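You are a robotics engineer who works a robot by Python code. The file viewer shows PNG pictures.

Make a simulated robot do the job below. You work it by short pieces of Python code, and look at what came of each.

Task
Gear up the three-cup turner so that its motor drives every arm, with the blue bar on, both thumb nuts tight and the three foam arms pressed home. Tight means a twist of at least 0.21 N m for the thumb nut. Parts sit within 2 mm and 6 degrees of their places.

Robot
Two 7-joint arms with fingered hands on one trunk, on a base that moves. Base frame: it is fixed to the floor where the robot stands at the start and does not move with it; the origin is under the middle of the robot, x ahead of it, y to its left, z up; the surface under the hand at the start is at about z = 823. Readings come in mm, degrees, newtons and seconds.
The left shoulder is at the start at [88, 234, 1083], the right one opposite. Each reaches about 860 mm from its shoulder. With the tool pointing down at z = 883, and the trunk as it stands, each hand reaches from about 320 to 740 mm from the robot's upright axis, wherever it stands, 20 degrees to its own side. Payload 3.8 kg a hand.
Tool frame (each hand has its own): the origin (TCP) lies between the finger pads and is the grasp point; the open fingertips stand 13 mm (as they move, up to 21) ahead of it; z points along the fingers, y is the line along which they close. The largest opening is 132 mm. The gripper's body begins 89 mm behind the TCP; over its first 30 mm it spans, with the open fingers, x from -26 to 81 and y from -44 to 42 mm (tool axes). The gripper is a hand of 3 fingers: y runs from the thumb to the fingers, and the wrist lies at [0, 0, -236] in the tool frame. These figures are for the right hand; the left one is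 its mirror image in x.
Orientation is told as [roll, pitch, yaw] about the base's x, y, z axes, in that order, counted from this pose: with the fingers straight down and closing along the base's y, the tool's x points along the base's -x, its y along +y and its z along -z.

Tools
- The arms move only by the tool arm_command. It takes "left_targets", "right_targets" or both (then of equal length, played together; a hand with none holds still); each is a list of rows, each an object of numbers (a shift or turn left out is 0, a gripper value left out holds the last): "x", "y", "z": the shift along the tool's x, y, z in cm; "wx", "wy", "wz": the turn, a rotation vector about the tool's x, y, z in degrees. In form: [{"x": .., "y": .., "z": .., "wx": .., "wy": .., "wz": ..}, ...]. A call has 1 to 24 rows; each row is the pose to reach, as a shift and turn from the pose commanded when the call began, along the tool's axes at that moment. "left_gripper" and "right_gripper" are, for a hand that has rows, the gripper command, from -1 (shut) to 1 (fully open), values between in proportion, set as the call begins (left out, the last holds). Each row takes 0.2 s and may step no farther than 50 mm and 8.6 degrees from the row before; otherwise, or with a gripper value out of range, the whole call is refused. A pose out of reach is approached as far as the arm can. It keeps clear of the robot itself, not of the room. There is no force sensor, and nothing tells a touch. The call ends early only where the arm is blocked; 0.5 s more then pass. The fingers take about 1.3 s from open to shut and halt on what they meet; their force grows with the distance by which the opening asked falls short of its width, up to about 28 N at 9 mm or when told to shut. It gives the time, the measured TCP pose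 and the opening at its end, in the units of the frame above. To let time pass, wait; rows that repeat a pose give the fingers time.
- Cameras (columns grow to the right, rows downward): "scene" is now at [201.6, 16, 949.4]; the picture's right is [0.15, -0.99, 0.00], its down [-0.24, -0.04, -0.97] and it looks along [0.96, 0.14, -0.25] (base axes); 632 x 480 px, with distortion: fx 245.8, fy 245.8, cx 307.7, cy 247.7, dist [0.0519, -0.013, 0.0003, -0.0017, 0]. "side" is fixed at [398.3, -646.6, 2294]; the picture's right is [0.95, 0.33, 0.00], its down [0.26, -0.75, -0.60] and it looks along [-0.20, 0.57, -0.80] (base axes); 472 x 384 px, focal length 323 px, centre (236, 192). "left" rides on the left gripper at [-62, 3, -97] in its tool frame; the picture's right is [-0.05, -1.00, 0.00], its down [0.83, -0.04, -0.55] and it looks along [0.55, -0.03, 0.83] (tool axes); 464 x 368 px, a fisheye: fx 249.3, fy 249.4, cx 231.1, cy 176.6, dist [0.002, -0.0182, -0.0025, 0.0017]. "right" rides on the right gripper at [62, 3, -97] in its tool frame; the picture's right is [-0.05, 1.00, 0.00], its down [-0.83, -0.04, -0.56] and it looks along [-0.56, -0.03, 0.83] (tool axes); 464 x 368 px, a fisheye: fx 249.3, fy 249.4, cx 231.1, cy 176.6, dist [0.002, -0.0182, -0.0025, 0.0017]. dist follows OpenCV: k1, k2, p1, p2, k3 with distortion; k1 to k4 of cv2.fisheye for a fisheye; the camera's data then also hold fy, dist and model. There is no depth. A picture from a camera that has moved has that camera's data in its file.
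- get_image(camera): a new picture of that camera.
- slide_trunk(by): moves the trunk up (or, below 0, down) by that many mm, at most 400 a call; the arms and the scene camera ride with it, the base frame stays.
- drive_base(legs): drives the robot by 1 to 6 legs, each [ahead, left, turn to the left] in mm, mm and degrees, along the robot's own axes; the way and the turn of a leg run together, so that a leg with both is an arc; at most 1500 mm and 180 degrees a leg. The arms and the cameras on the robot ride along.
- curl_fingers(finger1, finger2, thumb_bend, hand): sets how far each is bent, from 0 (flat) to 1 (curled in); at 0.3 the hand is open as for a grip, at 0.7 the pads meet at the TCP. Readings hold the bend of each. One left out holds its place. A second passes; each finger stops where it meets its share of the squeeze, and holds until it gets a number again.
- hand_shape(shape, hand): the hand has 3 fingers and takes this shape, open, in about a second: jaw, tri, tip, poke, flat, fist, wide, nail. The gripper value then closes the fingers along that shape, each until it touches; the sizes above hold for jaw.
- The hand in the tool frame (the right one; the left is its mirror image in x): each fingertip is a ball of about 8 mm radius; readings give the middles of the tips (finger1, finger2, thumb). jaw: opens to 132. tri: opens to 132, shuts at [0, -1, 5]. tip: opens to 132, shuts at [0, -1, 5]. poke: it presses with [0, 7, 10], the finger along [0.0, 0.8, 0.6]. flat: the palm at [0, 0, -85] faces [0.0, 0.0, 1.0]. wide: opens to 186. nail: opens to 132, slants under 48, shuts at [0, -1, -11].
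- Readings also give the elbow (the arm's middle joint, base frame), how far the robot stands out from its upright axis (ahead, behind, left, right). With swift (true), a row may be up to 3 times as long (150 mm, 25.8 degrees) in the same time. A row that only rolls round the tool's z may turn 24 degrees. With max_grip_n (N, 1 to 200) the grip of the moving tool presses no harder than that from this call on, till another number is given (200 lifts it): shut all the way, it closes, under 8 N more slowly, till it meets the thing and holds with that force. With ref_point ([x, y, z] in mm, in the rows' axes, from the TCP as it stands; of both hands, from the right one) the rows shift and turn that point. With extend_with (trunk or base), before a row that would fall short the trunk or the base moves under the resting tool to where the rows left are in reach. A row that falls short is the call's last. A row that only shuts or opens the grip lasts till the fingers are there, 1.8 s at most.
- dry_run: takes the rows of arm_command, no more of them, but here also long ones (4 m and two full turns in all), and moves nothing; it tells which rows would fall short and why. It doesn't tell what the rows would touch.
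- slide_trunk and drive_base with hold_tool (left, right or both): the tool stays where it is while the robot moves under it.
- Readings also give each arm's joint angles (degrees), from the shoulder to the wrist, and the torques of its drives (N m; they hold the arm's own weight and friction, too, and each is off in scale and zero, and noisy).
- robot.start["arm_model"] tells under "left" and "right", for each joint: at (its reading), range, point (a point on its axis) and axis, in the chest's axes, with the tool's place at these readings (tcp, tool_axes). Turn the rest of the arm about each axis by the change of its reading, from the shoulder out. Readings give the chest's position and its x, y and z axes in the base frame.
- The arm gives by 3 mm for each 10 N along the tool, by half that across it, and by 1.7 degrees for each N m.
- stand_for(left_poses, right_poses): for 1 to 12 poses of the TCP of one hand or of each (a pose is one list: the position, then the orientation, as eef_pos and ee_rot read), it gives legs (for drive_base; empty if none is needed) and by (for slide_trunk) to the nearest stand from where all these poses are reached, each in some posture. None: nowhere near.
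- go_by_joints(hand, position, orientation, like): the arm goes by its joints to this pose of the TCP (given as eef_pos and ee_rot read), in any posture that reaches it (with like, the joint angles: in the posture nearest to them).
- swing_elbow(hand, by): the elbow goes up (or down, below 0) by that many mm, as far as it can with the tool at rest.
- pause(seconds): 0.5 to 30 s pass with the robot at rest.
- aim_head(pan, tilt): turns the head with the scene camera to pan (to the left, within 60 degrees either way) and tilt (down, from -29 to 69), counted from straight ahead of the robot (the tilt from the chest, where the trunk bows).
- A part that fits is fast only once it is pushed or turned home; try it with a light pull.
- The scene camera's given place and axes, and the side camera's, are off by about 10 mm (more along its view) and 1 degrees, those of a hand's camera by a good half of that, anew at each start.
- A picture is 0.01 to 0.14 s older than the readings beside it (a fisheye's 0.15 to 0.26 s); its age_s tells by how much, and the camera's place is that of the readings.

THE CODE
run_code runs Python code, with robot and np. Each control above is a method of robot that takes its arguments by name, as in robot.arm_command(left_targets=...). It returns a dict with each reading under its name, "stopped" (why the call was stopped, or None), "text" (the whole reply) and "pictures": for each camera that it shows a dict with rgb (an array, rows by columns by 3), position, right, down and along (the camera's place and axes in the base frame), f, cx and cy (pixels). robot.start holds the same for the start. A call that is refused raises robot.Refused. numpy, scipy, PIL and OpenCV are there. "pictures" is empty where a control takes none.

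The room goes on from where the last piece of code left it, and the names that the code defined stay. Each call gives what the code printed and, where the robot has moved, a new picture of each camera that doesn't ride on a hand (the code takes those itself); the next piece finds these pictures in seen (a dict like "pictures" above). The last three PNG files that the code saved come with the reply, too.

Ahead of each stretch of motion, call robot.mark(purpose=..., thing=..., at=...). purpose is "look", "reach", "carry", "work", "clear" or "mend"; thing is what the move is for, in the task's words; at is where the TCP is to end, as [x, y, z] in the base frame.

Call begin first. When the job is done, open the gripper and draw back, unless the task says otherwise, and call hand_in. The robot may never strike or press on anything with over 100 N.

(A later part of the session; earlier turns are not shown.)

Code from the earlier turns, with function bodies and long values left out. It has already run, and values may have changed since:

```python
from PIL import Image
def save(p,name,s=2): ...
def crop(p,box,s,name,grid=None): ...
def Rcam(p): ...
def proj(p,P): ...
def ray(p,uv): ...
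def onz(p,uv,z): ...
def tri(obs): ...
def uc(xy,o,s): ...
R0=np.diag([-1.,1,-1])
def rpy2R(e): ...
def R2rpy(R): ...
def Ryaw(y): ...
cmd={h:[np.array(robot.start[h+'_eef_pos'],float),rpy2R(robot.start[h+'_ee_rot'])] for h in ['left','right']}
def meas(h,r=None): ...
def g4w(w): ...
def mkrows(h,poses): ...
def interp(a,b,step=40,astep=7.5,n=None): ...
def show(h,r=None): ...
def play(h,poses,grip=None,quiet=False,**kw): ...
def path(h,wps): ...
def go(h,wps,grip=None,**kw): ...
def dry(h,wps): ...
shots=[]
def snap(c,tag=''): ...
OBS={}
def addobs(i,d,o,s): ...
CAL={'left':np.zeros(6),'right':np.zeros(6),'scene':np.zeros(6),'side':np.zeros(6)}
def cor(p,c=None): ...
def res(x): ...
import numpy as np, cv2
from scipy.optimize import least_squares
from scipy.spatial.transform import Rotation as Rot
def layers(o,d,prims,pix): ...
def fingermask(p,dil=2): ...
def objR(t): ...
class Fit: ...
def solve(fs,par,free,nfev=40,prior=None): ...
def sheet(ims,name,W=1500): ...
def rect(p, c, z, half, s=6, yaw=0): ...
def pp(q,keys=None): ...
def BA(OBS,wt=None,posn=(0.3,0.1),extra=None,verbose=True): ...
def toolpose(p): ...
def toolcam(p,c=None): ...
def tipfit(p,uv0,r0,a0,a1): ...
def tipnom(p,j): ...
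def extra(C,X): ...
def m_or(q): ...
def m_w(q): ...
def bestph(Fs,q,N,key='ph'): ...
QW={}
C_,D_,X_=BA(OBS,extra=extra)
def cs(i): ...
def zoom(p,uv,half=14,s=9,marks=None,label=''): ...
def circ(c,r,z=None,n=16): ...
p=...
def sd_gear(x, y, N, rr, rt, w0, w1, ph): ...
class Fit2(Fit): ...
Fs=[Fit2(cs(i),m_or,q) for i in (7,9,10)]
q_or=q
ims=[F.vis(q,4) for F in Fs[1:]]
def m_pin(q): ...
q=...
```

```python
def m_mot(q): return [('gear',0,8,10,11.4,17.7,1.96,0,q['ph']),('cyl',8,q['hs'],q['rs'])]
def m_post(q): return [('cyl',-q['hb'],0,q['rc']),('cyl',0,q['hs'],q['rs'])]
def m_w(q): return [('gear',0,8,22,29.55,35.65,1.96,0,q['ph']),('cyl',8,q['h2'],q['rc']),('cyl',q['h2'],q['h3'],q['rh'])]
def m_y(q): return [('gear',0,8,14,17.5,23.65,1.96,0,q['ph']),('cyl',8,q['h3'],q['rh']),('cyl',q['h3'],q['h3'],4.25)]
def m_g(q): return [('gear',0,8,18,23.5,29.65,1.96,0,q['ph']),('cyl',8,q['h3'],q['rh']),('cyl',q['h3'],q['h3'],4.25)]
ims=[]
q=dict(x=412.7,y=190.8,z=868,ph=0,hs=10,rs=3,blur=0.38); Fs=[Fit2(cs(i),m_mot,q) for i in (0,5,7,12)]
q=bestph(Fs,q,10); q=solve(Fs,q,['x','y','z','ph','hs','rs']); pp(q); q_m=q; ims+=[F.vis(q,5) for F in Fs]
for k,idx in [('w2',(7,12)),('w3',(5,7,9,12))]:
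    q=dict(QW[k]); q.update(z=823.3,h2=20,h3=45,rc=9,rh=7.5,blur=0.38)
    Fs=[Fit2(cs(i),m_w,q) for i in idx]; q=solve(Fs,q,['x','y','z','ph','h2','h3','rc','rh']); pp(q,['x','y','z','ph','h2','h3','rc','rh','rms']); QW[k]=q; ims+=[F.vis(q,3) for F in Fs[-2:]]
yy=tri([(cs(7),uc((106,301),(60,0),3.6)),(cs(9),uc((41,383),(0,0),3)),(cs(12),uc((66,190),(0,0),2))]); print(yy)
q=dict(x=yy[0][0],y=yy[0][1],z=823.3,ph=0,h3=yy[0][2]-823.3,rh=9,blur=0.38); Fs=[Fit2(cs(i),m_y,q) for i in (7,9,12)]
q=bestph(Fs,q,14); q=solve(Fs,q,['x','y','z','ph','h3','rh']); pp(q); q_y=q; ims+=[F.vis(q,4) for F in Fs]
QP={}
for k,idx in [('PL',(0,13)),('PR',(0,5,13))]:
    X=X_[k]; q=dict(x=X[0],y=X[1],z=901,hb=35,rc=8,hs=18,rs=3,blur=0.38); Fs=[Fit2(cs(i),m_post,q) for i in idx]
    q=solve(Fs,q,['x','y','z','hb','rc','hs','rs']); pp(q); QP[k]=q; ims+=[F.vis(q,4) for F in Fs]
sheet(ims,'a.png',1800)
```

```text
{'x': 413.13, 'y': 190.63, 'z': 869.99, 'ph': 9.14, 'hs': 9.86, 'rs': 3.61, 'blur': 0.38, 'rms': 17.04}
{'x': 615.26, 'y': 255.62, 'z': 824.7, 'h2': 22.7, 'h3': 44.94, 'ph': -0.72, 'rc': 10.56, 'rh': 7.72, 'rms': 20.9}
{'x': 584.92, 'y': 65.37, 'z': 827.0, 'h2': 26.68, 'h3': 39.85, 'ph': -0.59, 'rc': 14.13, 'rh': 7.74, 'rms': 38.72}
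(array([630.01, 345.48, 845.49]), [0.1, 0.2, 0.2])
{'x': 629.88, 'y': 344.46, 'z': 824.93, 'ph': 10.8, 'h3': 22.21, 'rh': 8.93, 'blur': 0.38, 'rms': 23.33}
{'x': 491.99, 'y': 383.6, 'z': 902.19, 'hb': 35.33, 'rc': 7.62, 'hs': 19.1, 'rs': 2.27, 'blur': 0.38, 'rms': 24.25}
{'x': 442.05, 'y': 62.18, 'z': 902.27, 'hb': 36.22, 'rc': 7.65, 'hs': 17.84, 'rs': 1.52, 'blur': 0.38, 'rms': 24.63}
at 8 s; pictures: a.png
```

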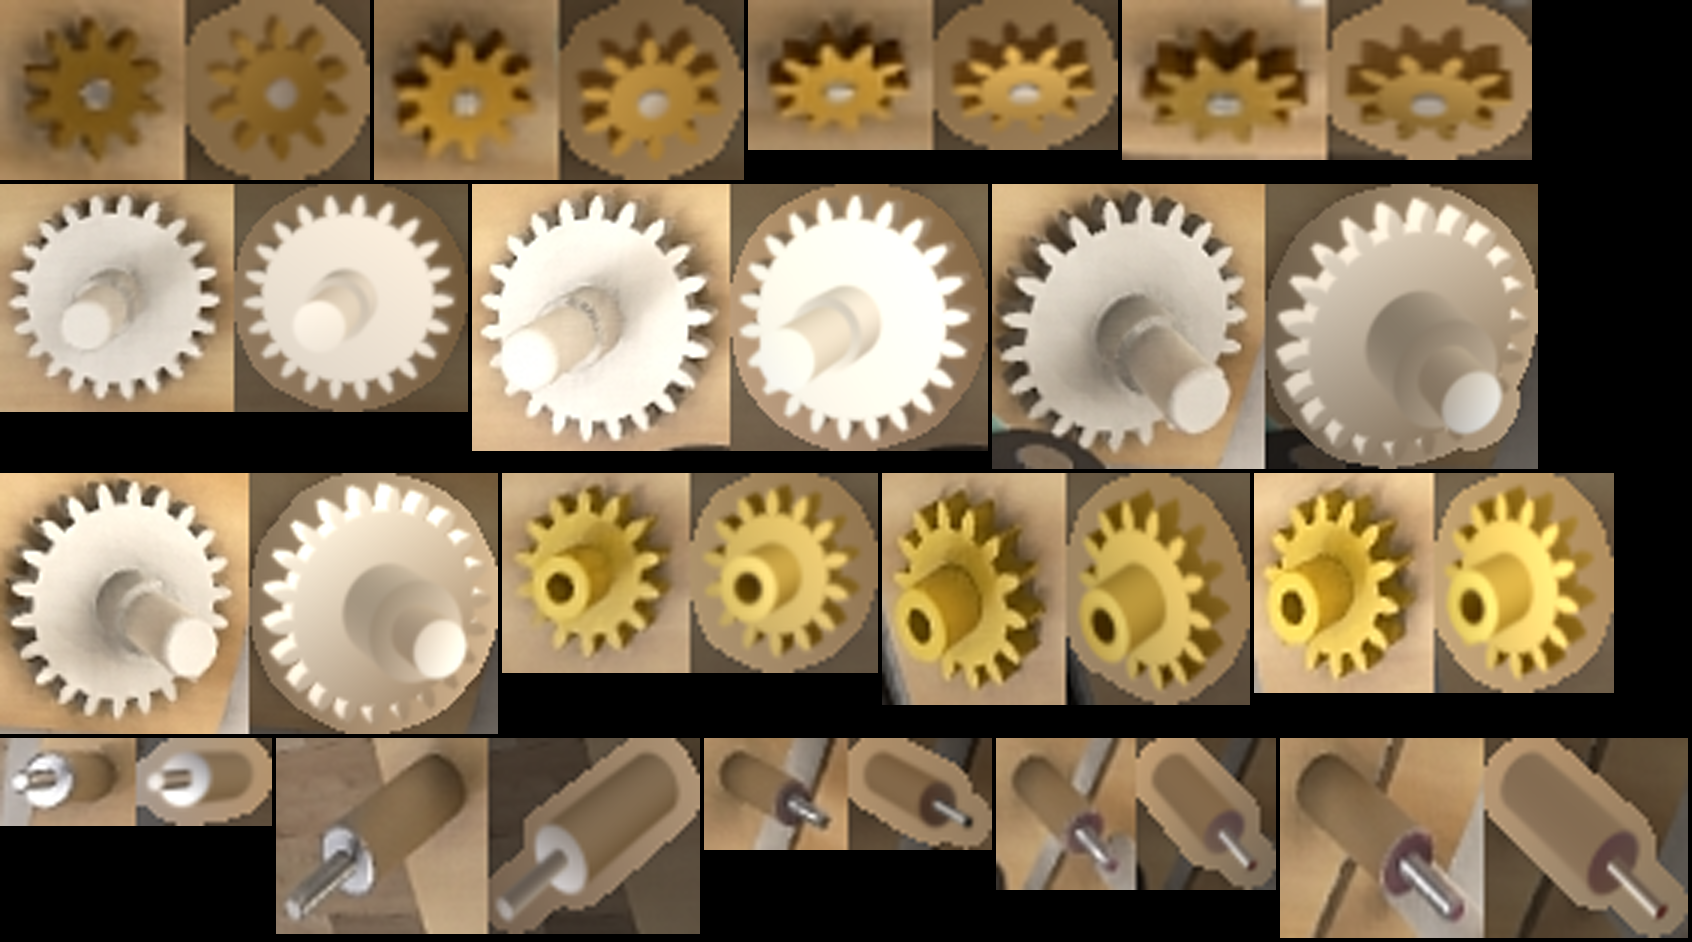

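```python
MOD={}
for k in 'ABCDEF':
    X=X_[k]; MOD[k]=(m_pin,dict(x=X[0],y=X[1],z=X[2],hc=20,hb=12 if k!='F' else 2,rc=7,rp=3.95,rf=2.8,blur=0.36),-14)
for k in ('PL','PR'): MOD[k]=(m_post,{**QP[k],'hb':36,'rc':7.7,'hs':18,'rs':2.8},-3)
MOD['M']=(m_mot,q_m,8); MOD['gy']=(m_y,q_y,10); MOD['gor']=(m_or,q_or,14)
MOD['gw2']=(m_w,{**QW['w2'],'rc':9,'h2':22},10); MOD['gw3']=(m_w,{**QW['w2'],'x':586,'y':66.1,'z':823,'ph':-0.6,'rc':9,'h2':22},10)
def observe(i,k,p=None,vis=None,excl=None):
    m,q,dz=MOD[k]; p=p or cs(i); F=Fit2(p,m,q,excl=excl); qq=solve(F,q,['x','y'])
    if vis is not None: vis.append(F.vis(qq,3))
    return proj(p,[qq['x'],qq['y'],qq['z']+dz])[0],np.array([qq['x']-q['x'],qq['y']-q['y']])
O2={k:v for k,v in OBS.items() if k[1] in('c1','c2','cBL','pFL','pFR')}; W2={k:0.6 for k in O2}
lst={0:'A B C D E F PL PR M',5:'B C D E F PR M gw3',7:'B C D F M gy gw2 gw3 gor',9:'D E M gy gw3 gor',10:'D E gor',12:'D E M gy gw2 gw3',13:'A D E PL PR',1:'B C D E F PR M gw3 gy',2:'A B F PR PL M'}
for i,s_ in lst.items():
    out=[]
    for k in s_.split():
        if i==2: continue
        uv,d=observe(i,k); O2[(i,k)]=uv; W2[(i,k)]=0.15 if k[0] in 'gM' else 0.3; out.append(f'{k}{d}')
    print(i,*out)
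for k in 'ABCDEF':
    O2[(2,k+'t')]=OBS[(2,k)]
for k in ('PL','PR'): O2[(2,k+'t')]=OBS[(2,k)]
OT={k:v for k,v in O2.items() if not k[1].endswith('t')}
C_,D_,X2=BA(OT,W2,posn=(0.5,0.15),extra=extra)
```

```text
0 A[ 0.49 -0.13] B[-0.36  0.03] C[-0.51  0.12] D[-0.06  0.15] E[-0.48 -0.39] F[-1.07 -1.02] PL[0.04 0.06] PR[ 0.12 -0.27] M[-0.11 -0.02]
5 B[-0.41  0.23] C[-0.44  0.26] D[-0.02 -0.05] E[-1.03 -0.53] F[-1.2   0.02] PR[-0.65  0.4 ] M[0.03 0.25] gw3[-0.67  1.27]
7 B[-0.78  0.4 ] C[-1.13  0.24] D[-0.41 -0.06] F[-1.18  0.25] M[ 0.31 -0.05] gy[ 0.13 -0.01] gw2[ 0.17 -0.02] gw3[-0.14  1.05] gor[ 0.04 -0.02]
9 D[-1.98  0.11] E[-2.33 -0.83] M[ 0.35 -0.3 ] gy[ 0.13 -0.01] gw3[0.02 0.55] gor[ 0.07 -0.23]
10 D[-3.58  0.6 ] E[-3.14 -0.53] gor[-0.07  0.12]
12 D[-1.37  0.22] E[-1.99 -0.66] M[-0.27 -0.09] gy[-0.21  0.03] gw2[-0.08 -0.  ] gw3[-0.19  0.9 ]
13 A[-0.01  0.82] D[-0.17  0.07] E[-0.91 -0.54] PL[-0.14  0.26] PR[-0.35  0.46]
1 B[0.55 1.26] C[0.6  1.74] D[1.01 1.04] E[0.38 0.73] F[0.28 1.42] PR[0.75 0.33] M[ 0.05 -0.13] gw3[-0.05  0.36] gy[-1.36 -0.85]
2
rms 0.6190343887767098
left [-1.57  1.37  6.43 -0.7   0.24  0.09] [0.52 0.4  0.66 0.16 0.18 0.13]
right [-0.16 -0.68 -8.19 -0.27  0.42  0.05] [0.82 0.76 0.85 0.23 0.2  0.19]
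scene [-3.96 -1.72 10.64 -0.34 -0.67  0.05] [2.45 3.09 5.83 0.58 0.56 0.67]
 shot 0 [-0.24  0.13  0.03 -0.03 -0.19  0.09]
 shot 1 [-0.04 -0.13 -0.06 -0.01  0.04  0.  ]
 shot 2 [-0.02 -0.01  0.04 -0.02 -0.03  0.  ]
 shot 5 [ 0.08  0.1  -0.18  0.02  0.18 -0.31]
 shot 7 [-0.21  0.54  0.21 -0.21 -0.04  0.02]
 shot 9 [-0.17 -0.18  0.16 -0.07 -0.06 -0.03]
 shot 10 [ 0.25  0.11 -0.21 -0.08  0.09  0.  ]
 shot 12 [-0.04 -0.29  0.37  0.2  -0.03  0.12]
 shot 13 [ 0.32 -0.5  -0.5   0.14  0.07  0.07]
A [484.2  330.95 887.09] [0.78 0.73 1.33]
B [490.35 277.4  885.4 ] [0.68 0.51 0.92]
C [467.82 227.78 885.39] [0.65 0.51 0.86]
D [477.8  167.95 885.5 ] [0.59 0.46 0.73]
E [450.32 113.89 885.59] [0.62 0.54 0.74]
F [419.96 234.89 875.78] [0.74 0.6  0.93]
M [413.2  190.19 878.03] [0.66 0.57 0.79]
PL [492.26 382.89 899.94] [0.86 0.94 1.37]
PR [442.3   62.13 900.35] [0.65 0.64 0.8 ]
c1 [350.38  56.9  866.81] [1.02 1.   1.52]
c2 [498.93  34.24 865.38] [0.76 0.88 1.09]
cBL [554.1  394.97 863.64] [0.94 1.24 1.42]
gor [600.56 161.16 837.42] [0.66 0.47 1.19]
gw2 [615.11 255.71 833.72] [0.66 0.68 1.44]
gw3 [585.9   66.45 833.  ] [0.64 0.57 0.89]
gy [629.56 345.1  833.54] [0.75 0.89 1.24]
pFL [590.6  393.56 822.78] [0.97 1.23 1.62]
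pFR [534.36  23.29 822.23] [0.81 0.84 1.15]
at 8 s; pictures: none, as the robot has not moved
```

```python
CAL.update({k:v for k,v in C_.items() if k!='scene'})
ZB=867.3
PIN={k:X2[k][:2].copy() for k in ['A','B','C','D','E','F','M','PL','PR']}
for k in 'ABCDEF': MOD[k][1].update(x=X2[k][0],y=X2[k][1],z=X2[k][2]+14)
for k in ('PL','PR','M','gy','gw2','gw3'): MOD[k][1].update(x=X2[k][0],y=X2[k][1],z=X2[k][2]-MOD[k][2])
def fingermask(p,dil=2):
    im=p['rgb'].astype(int); R_,G_,B_=im[...,0],im[...,1],im[...,2]
    teal=((G_-R_>12)&(B_-R_>8)&(G_-B_<30)).astype(np.uint8)
    teal=cv2.morphologyEx(teal,cv2.MORPH_CLOSE,np.ones((5,5),np.uint8))
    dark=((im.max(2)-im.min(2)<16)&(im.max(2)<100)).astype(np.uint8)
    dark=cv2.morphologyEx(dark,cv2.MORPH_OPEN,np.ones((5,5),np.uint8))
    near=cv2.dilate(teal,np.ones((41,41),np.uint8))
    m=cv2.morphologyEx(teal|(dark&near),cv2.MORPH_CLOSE,np.ones((3,3),np.uint8))
    return cv2.dilate(m,np.ones((2*dil+1,2*dil+1),np.uint8))>0
def handcam(p):
    # camera in the upright hand frame (base axes at yaw 0, origin TCP)
    q=toolcam(p); 
    for k in('position','right','down','along'): q[k]=R0@q[k]
    return q
def inhand(p,m,q,N=None,free=('x','y','z','ph','tx','ty'),excl=None,sc=5):
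    hc=handcam(p); q=dict(q); q.setdefault('tx',0); q.setdefault('ty',0)
    F=Fit2(hc,m,q,excl=excl)
    if N: q=bestph([F],q,N)
    q=solve(F,q,[k for k in free if k not in('tx','ty')]); F=Fit2(hc,m,q,excl=excl); q=solve(F,q,list(free))
    pp(q,list(free)+['rms']); return q,F.vis(q,sc)
def m_or1(q): return m_or({**q,'ph2':q['ph']})
ims=[]
for i in (11,12,13):
    q,im=inhand(shots[i],m_or1,{**q_or,'x':0,'y':2,'z':-32,'ph':18}); ims.append(im)
H=q; sheet(ims,'a.png',1800)
```

```text
{'x': -1.32, 'y': -0.75, 'z': -32.12, 'ph': 19.3, 'rms': 15.49, 'tx': 0.02, 'ty': 0.32}
{'x': -1.55, 'y': -0.83, 'z': -31.93, 'ph': 19.13, 'rms': 20.63, 'tx': -1.02, 'ty': 0.74}
{'x': -1.53, 'y': -0.82, 'z': -32.24, 'ph': 19.05, 'rms': 13.56, 'tx': -1.09, 'ty': 0.4}
at 8 s; pictures: a.png
```

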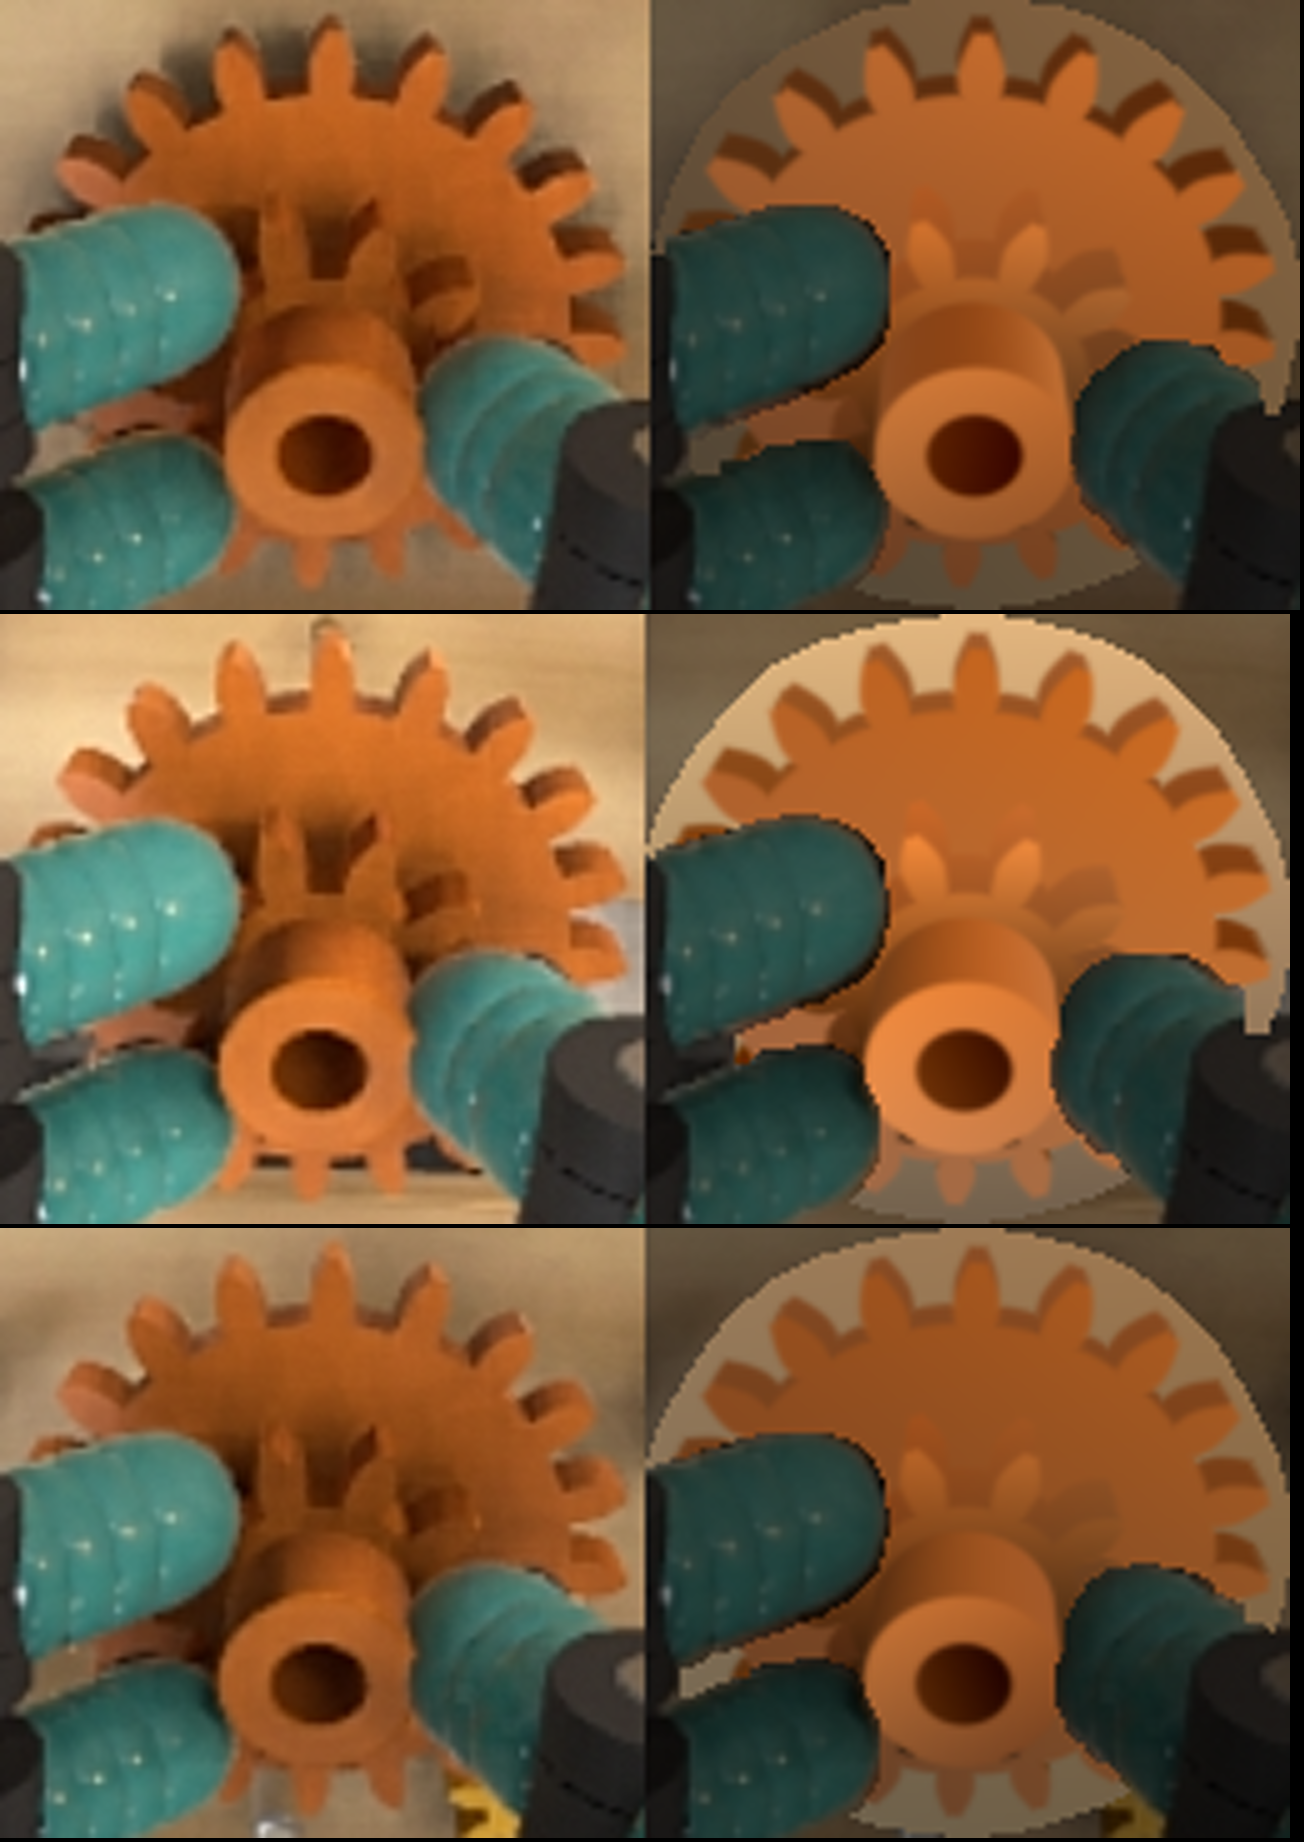

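```python
def Rz(a): return Rot.from_euler('z',a,degrees=True).as_matrix()
def holdpose(H,P,yaw):
    Ru=Rz(yaw)@objR((H.get('tx',0),H.get('ty',0))).T
    return np.array(P,float)-Ru@np.array([H['x'],H['y'],H['z']]),Ru@R0
def localize(i,keys,verbose=True,posn=(0.5,0.15)):
    p=shots[i]; D=np.zeros(6); D_.pop(i,None)
    for it in range(2):
        pc=cor(p,CAL[p['cam']]+D); ob=[];vis=[]
        for k in keys:
            try: uv,d=observe(i,k,pc,vis)
            except Exception as e: print('skip',k); continue
            m,q,dz=MOD[k]; ob.append((k,uv,np.array([q['x'],q['y'],q['z']+dz]),0.2 if k[0] in 'gM' else 0.35))
        def f(D):
            pc=cor(p,CAL[p['cam']]+D)
            return np.concatenate([(proj(pc,X)[0]-uv)/w for k,uv,X,w in ob]+[D/np.repeat(posn,3)])
        s=least_squares(f,D,loss='soft_l1',f_scale=1.5); D=s.x
    D_[i]=D
    if verbose: print('D',D,'res',{o[0]:list(np.round(s.fun[2*n:2*n+2]*o[3],1)) for n,o in enumerate(ob)})
    return vis
def truetool(i):
    p=shots[i]; pc=cs(i); tc=toolcam(p); R=Rcam(pc).T@Rcam(tc); return pc['position']-R@tc['position'],R
def heldat(H,t,R):
    Ru=R@R0; Rg=Ru@objR((H.get('tx',0),H.get('ty',0))); e=Rot.from_matrix(Rg).as_euler('xyz',degrees=True)
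    return t+Ru@np.array([H['x'],H['y'],H['z']]),e
H.update(tx=-1.05,ty=0.5,ph=19.1)
F_=PIN['F']; yawF=-1.0
a=holdpose(H,[*F_,908],yawF); b=holdpose(H,[*F_,893],yawF)
r=go('left',[(a[0],a[1],25),(b[0],b[1],10)])
p=snap('left','over F'); i=len(shots)-1; save(p,'a.png',3)
print('cam',heldat(H,*toolpose(p)),'read',heldat(H,*meas('left')))
```

```text
t=9.8 left pos [422.1 235.  925.8] rot [1.3, -0.5, -1.1] w 13.0 meas-cmd [ 0.89 -0.1   0.54] stopped None
shot 14 left over F
cam (array([421.33, 236.52, 893.99]), array([ 0.34, -0.06, -1.1 ])) read (array([420.85, 234.94, 893.54]), array([ 0.25, -0.  , -1.09]))
at 10 s; pictures: scene, side, a.png
```

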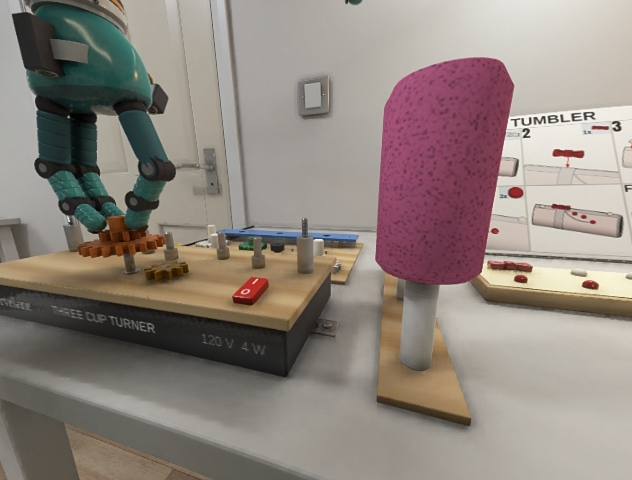

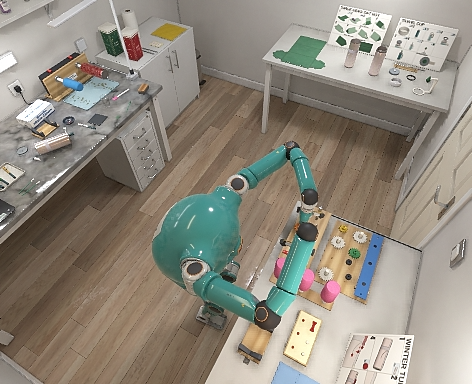

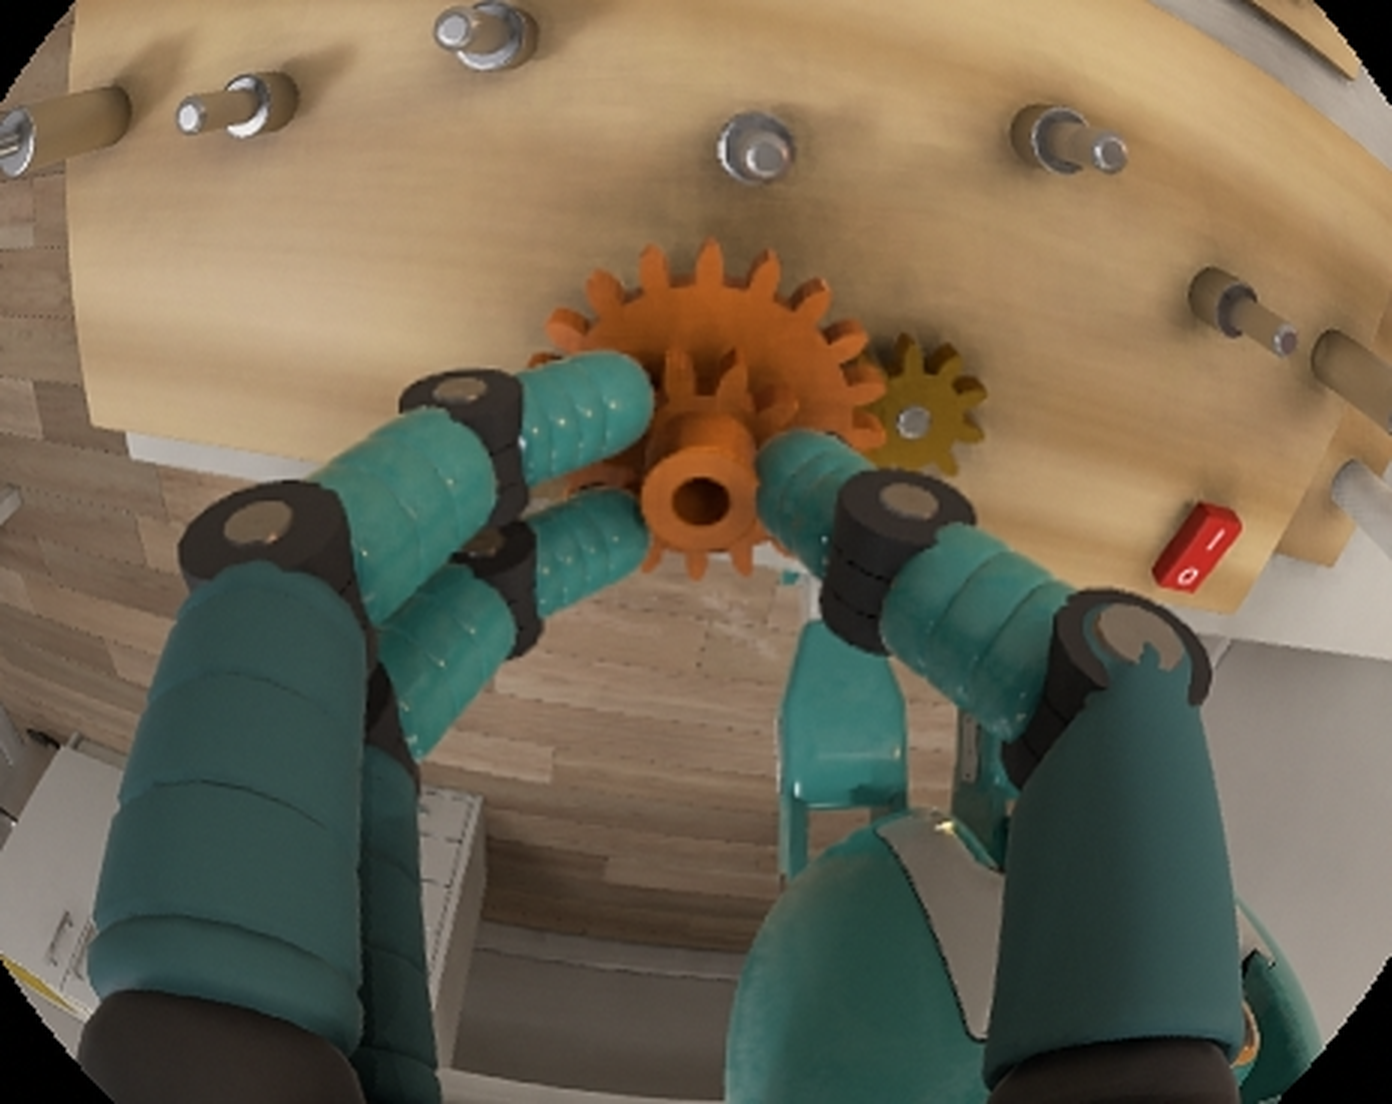

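```python
vis=localize(14,['A','B','C','D','E']); print(heldat(H,*truetool(14)),F_)
for k in 'ABCDE':
    uv,d=observe(14,k); OT[(14,k)]=uv; W2[(14,k)]=0.3
ex=[np.array([uc(v,(0,0),3) for v in [(820,330),(870,350),(895,380),(895,450),(870,480),(800,480)]])]
uv,d=observe(14,'M',vis=vis,excl=ex); OT[(14,'M')]=uv; W2[(14,'M')]=0.3; print(d)
OT[(14,'c1')]=uc((1237,612),(0,0),3); W2[(14,'c1')]=0.6
C_,D2,X2=BA(OT,W2,posn=(0.5,0.15),extra=extra)
CAL.update({k:v for k,v in C_.items() if k!='scene'}); D_.update(D2)
H2,im=inhand(shots[14],m_or1,H); print(heldat(H2,*truetool(14)))
sheet([cv2.resize(v,None,fx=2,fy=2) for v in vis],'a.png',1500)
```

```text
D [-0.12  0.89 -0.6  -0.1  -0.01  0.18] res {'A': [np.float64(-0.5), np.float64(0.0)], 'B': [np.float64(0.6), np.float64(0.1)], 'C': [np.float64(-0.3), np.float64(-1.1)], 'D': [np.float64(-0.3), np.float64(0.5)], 'E': [np.float64(1.0), np.float64(0.2)]}
(array([420.69, 236.55, 895.08]), array([ 0.24,  0.04, -1.25])) [419.96 234.89]
[0.24 0.89]
rms 0.6765768762120304
left [-1.57  1.56  6.35 -0.6   0.24  0.12] [0.49 0.39 0.66 0.15 0.17 0.13]
right [-0.06 -0.91 -8.13 -0.36  0.41  0.01] [0.82 0.76 0.83 0.23 0.2  0.18]
scene [-3.43 -1.47 11.15 -0.31 -0.76  0.01] [2.44 3.04 5.43 0.58 0.57 0.67]
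 shot 0 [-0.26  0.13  0.18 -0.03 -0.2   0.03]
 shot 1 [-0.02 -0.17 -0.05 -0.01  0.04 -0.01]
 shot 2 [-0.02 -0.01  0.04 -0.01 -0.03  0.  ]
 shot 5 [ 0.11  0.05 -0.08  0.04  0.15 -0.33]
 shot 7 [-0.15  0.58  0.23 -0.18 -0.06  0.01]
 shot 9 [-0.19 -0.26  0.16 -0.03 -0.06 -0.03]
 shot 10 [ 0.27 -0.06 -0.29 -0.05  0.08 -0.01]
 shot 12 [-0.06 -0.34  0.43  0.25 -0.04  0.11]
 shot 13 [ 0.36 -0.79 -0.21  0.19  0.06  0.07]
 shot 14 [-0.11  0.51 -0.62 -0.18  0.08  0.11]
A [484.35 331.35 885.87] [0.7  0.68 1.16]
B [490.65 277.58 885.18] [0.62 0.47 0.86]
C [467.69 227.62 884.87] [0.59 0.45 0.83]
D [478.3  167.94 885.45] [0.55 0.42 0.71]
E [450.6  113.99 885.22] [0.58 0.49 0.72]
F [420.17 234.97 875.31] [0.7  0.54 0.9 ]
M [413.41 190.3  877.52] [0.62 0.5  0.76]
PL [492.47 383.48 898.96] [0.79 0.89 1.3 ]
PR [442.56  62.16 900.05] [0.63 0.59 0.79]
c1 [351.01  56.67 866.42] [0.92 0.88 1.16]
c2 [499.24  34.25 865.22] [0.73 0.85 1.08]
cBL [554.51 395.03 863.34] [0.86 1.19 1.38]
gor [600.96 161.13 837.6 ] [0.64 0.46 1.17]
gw2 [615.5  255.71 833.66] [0.63 0.67 1.43]
gw3 [586.25  66.47 833.09] [0.61 0.56 0.88]
gy [629.97 345.3  833.28] [0.7  0.87 1.21]
pFL [591.12 393.55 822.64] [0.89 1.23 1.62]
pFR [534.75  23.35 822.22] [0.77 0.81 1.13]
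{'x': -1.31, 'y': -0.91, 'z': -32.25, 'ph': 19.09, 'rms': 12.98, 'tx': -1.27, 'ty': -0.07}
(array([421.08, 236.28, 894.95]), array([-0.01, -0.46, -1.15]))
at 10 s; pictures: a.png
```

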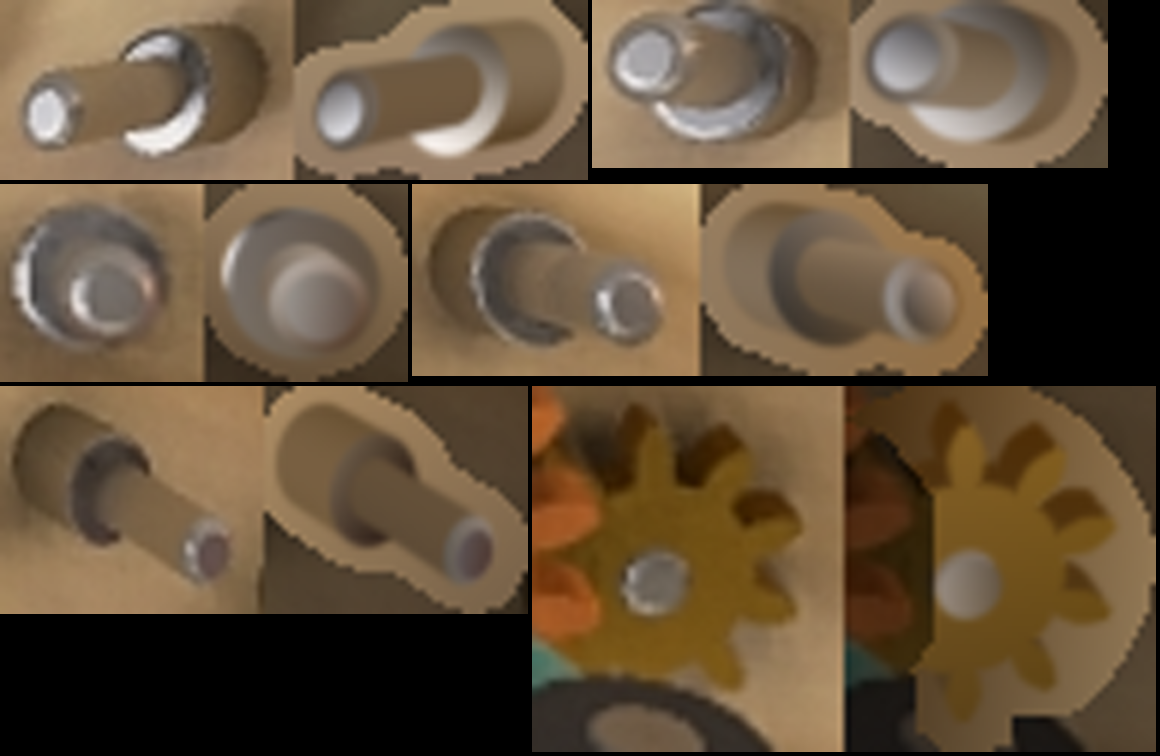

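```python
def updmap():
    for k in PIN: PIN[k]=X2[k][:2].copy()
    for k in MOD:
        if k in X2: MOD[k][1].update(x=X2[k][0],y=X2[k][1],z=X2[k][2]-MOD[k][2])
updmap(); H=H2
c0,Rc=cmd['left']; c1=c0+[-0.8,-1.1,0]
r=play('left',[(c1+[0,0,-2],Rc),(c1+[0,0,-6],Rc),(c1+[0,0,-10],Rc),(c1+[0,0,-14],Rc)]); print(r['left_joint torques'])
p=snap('left','on F'); i=len(shots)-1; save(p,'a.png',3)
vis=localize(i,['A','C','D','E']); H2,im=inhand(p,m_or1,H); print(heldat(H2,*truetool(i)),PIN['F'])
crop(snap('scene'),(60,190,220,300),6,'b.png')
```

```text
t=10.8 left pos [421.8 232.8 911.3] rot [1.3, -0.5, -1.2] w 13.0 meas-cmd [ 1.39 -1.2   0.04] stopped None
[11.0, 4.89, 5.26, -1.21, 0.04, -0.08, 0.07]
shot 15 left on F
D [-0.6   2.08 -0.48 -0.06 -0.16 -0.09] res {'A': [np.float64(-0.2), np.float64(-0.1)], 'C': [np.float64(-0.1), np.float64(0.7)], 'D': [np.float64(0.5), np.float64(-0.4)], 'E': [np.float64(-0.2), np.float64(0.0)]}
{'x': -1.19, 'y': -0.91, 'z': -32.04, 'ph': 19.06, 'rms': 13.77, 'tx': -1.32, 'ty': -0.06}
(array([420.43, 234.61, 880.2 ]), array([ 0.14, -0.55, -1.23])) [420.17 234.97]
shot 16 scene
at 11 s; pictures: scene, side, a.png, b.png
```

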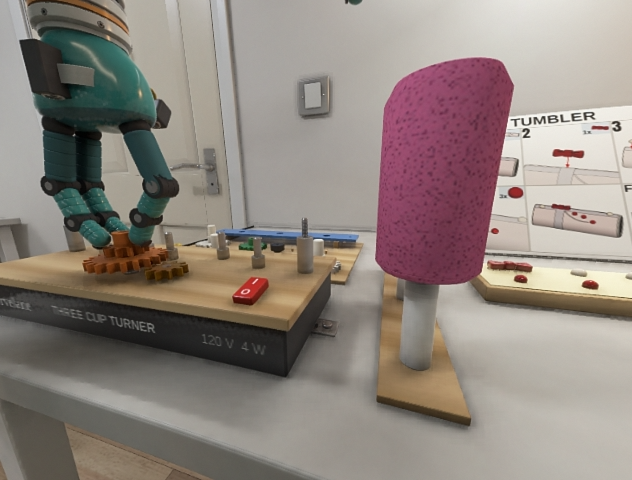

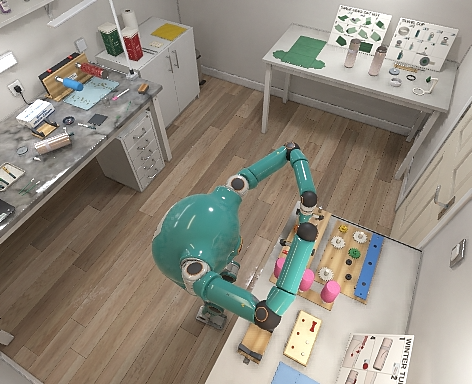

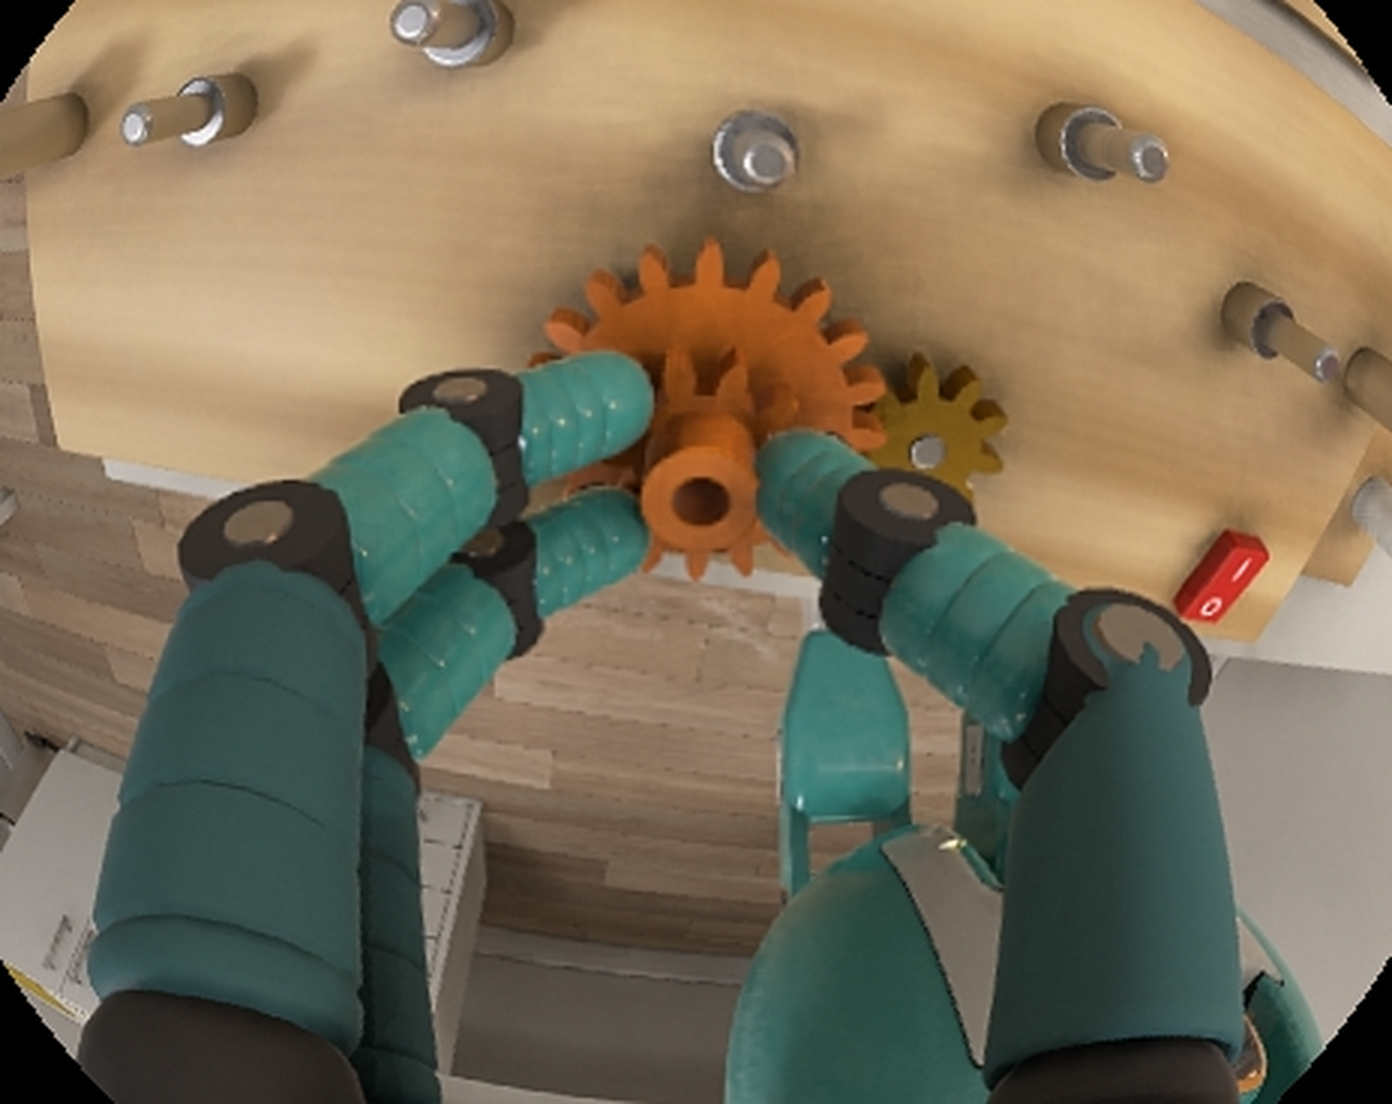

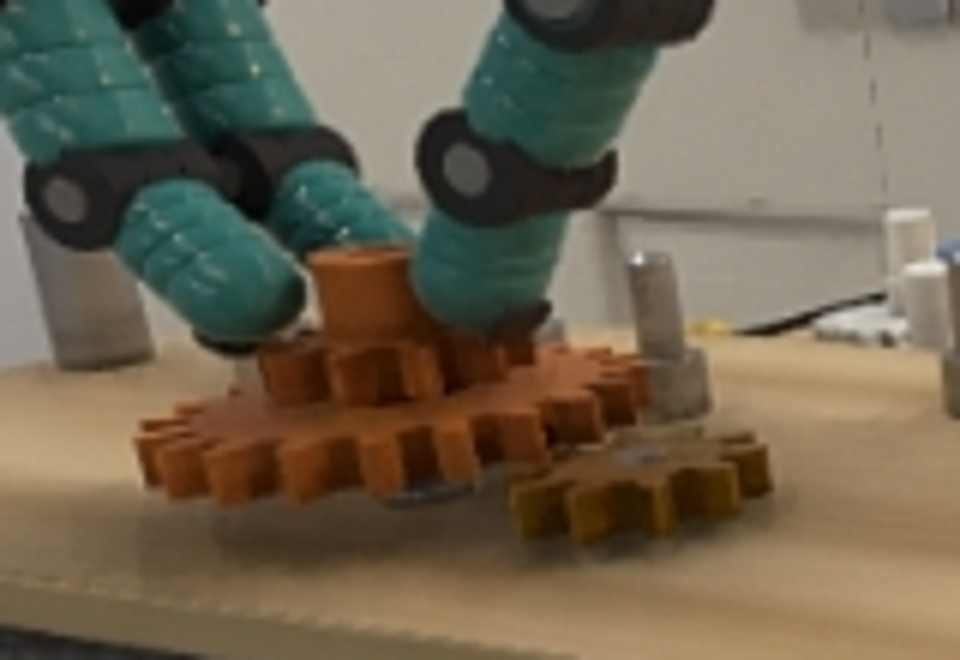

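```python
c1,Rc=cmd['left']; c1=c1+[0,0.2,0]
r=play('left',[(c1+[0,0,-4],Rc),(c1+[0,0,-8],Rc),(c1+[0,0,-12],Rc)]); print(r['left_joint torques'])
p=snap('left','seated F'); i=len(shots)-1; save(p,'a.png',2)
vis=localize(i,['A','C','D','E'],posn=(0.9,0.15)); H2,im=inhand(p,m_or1,H); print(heldat(H2,*truetool(i)),PIN['F'])
crop(snap('scene'),(60,190,220,300),6,'b.png')
```

```text
t=11.7 left pos [421.6 234.8 903.6] rot [1.2, -0.9, -1.2] w 13.1 meas-cmd [1.19 0.6  4.34] stopped None
[9.03, 3.6, 2.99, -0.95, 0.29, -0.2, 0.01]
shot 17 left seated F
D [-1.01  0.06  0.79 -0.01 -0.11  0.05] res {'A': [np.float64(0.0), np.float64(-0.2)], 'C': [np.float64(-0.2), np.float64(0.6)], 'D': [np.float64(0.3), np.float64(-0.4)], 'E': [np.float64(-0.3), np.float64(0.0)]}
{'x': -1.15, 'y': -0.91, 'z': -31.76, 'ph': 19.04, 'rms': 14.23, 'tx': -1.28, 'ty': 0.19}
(array([420.52, 234.89, 870.55]), array([ 0.14, -0.64, -1.22])) [420.17 234.97]
shot 18 scene
at 12 s; pictures: scene, side, a.png, b.png
```

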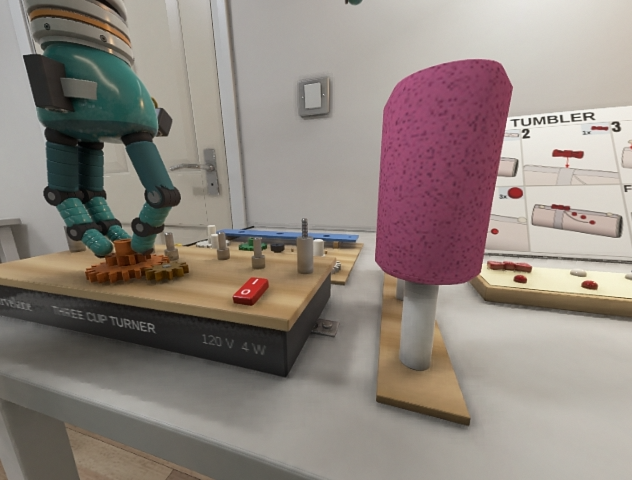

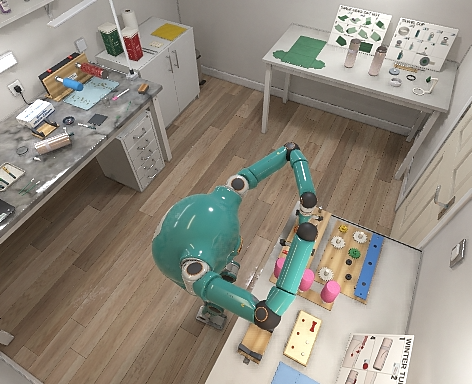

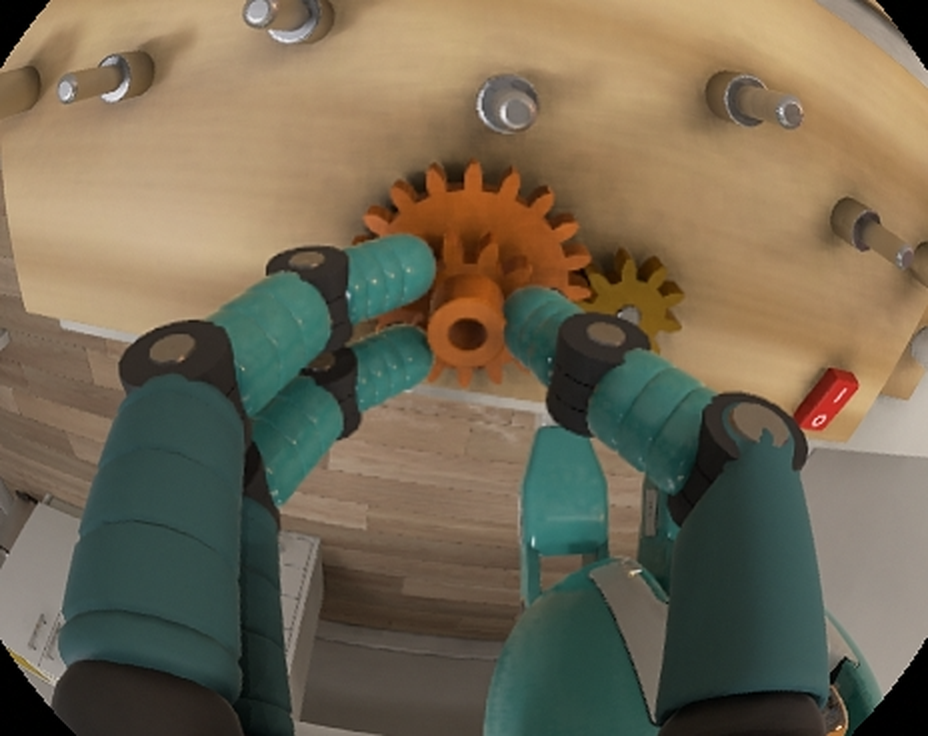

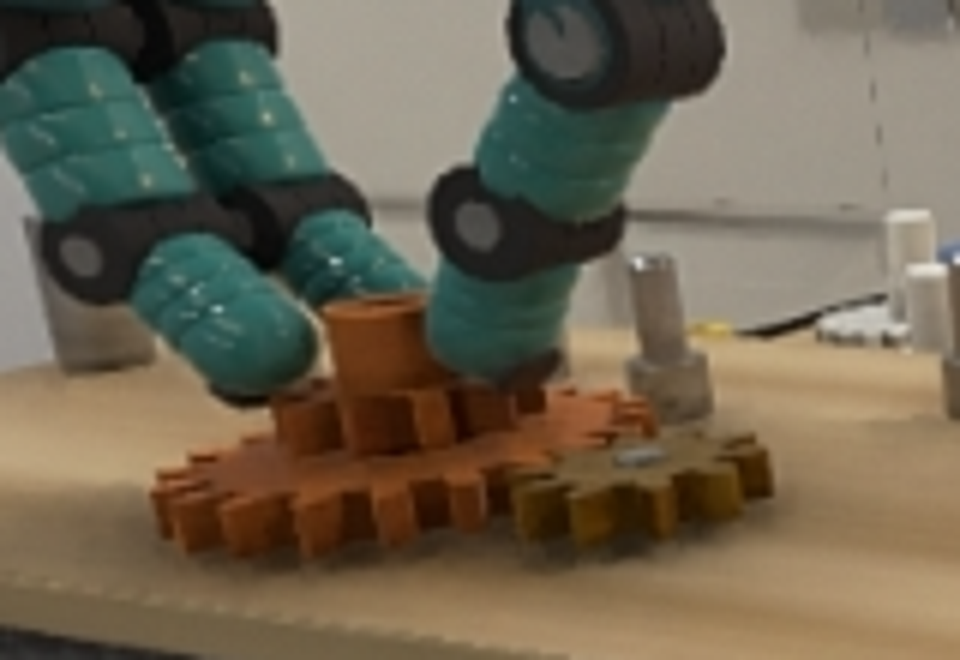

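```python
robot.mark(purpose='clear',thing='orange gear',at=[421,234,935])
c1,Rc=cmd['left']
r=play('left',[(c1+[0,0,1.5],Rc)]*2+[(c1+[0,0,4],Rc)],grip=g4w(34)); print(r['left_fingertips'])
robot.mark(purpose='reach',thing='white gear',at=[616,256,862])
r=go('left',[((423,234,925),-2,22),((440,236,945),-4,30)])
p=snap('left','after F'); i=len(shots)-1; save(p,'a.png',2)
r=go('left',[((570,250,940),-9,45),((615.5,255,900),-9,32)])
p=snap('left','above w2'); save(p,'b.png',3)
```

```text
t=12.8 left pos [421.1 234.8 903.8] rot [1.4, -0.6, -1.2] w 33.5 meas-cmd [0.69 0.6  0.54] stopped None
[[-12.6, 25.9, 5.4], [11.6, 25.6, 5.1], [-0.6, -26.9, 5.7]]
t=13.6 left pos [441.3 237.  944.7] rot [0.2, 0.3, -4.1] w 32.6 meas-cmd [ 1.3  1.  -0.3] stopped None
shot 19 left after F
t=15.1 left pos [616.2 255.5 899.6] rot [0.1, 0.1, -8.9] w 32.6 meas-cmd [ 0.7  0.5 -0.4] stopped None
shot 20 left above w2
at 15 s; pictures: scene, side, a.png, b.png
```

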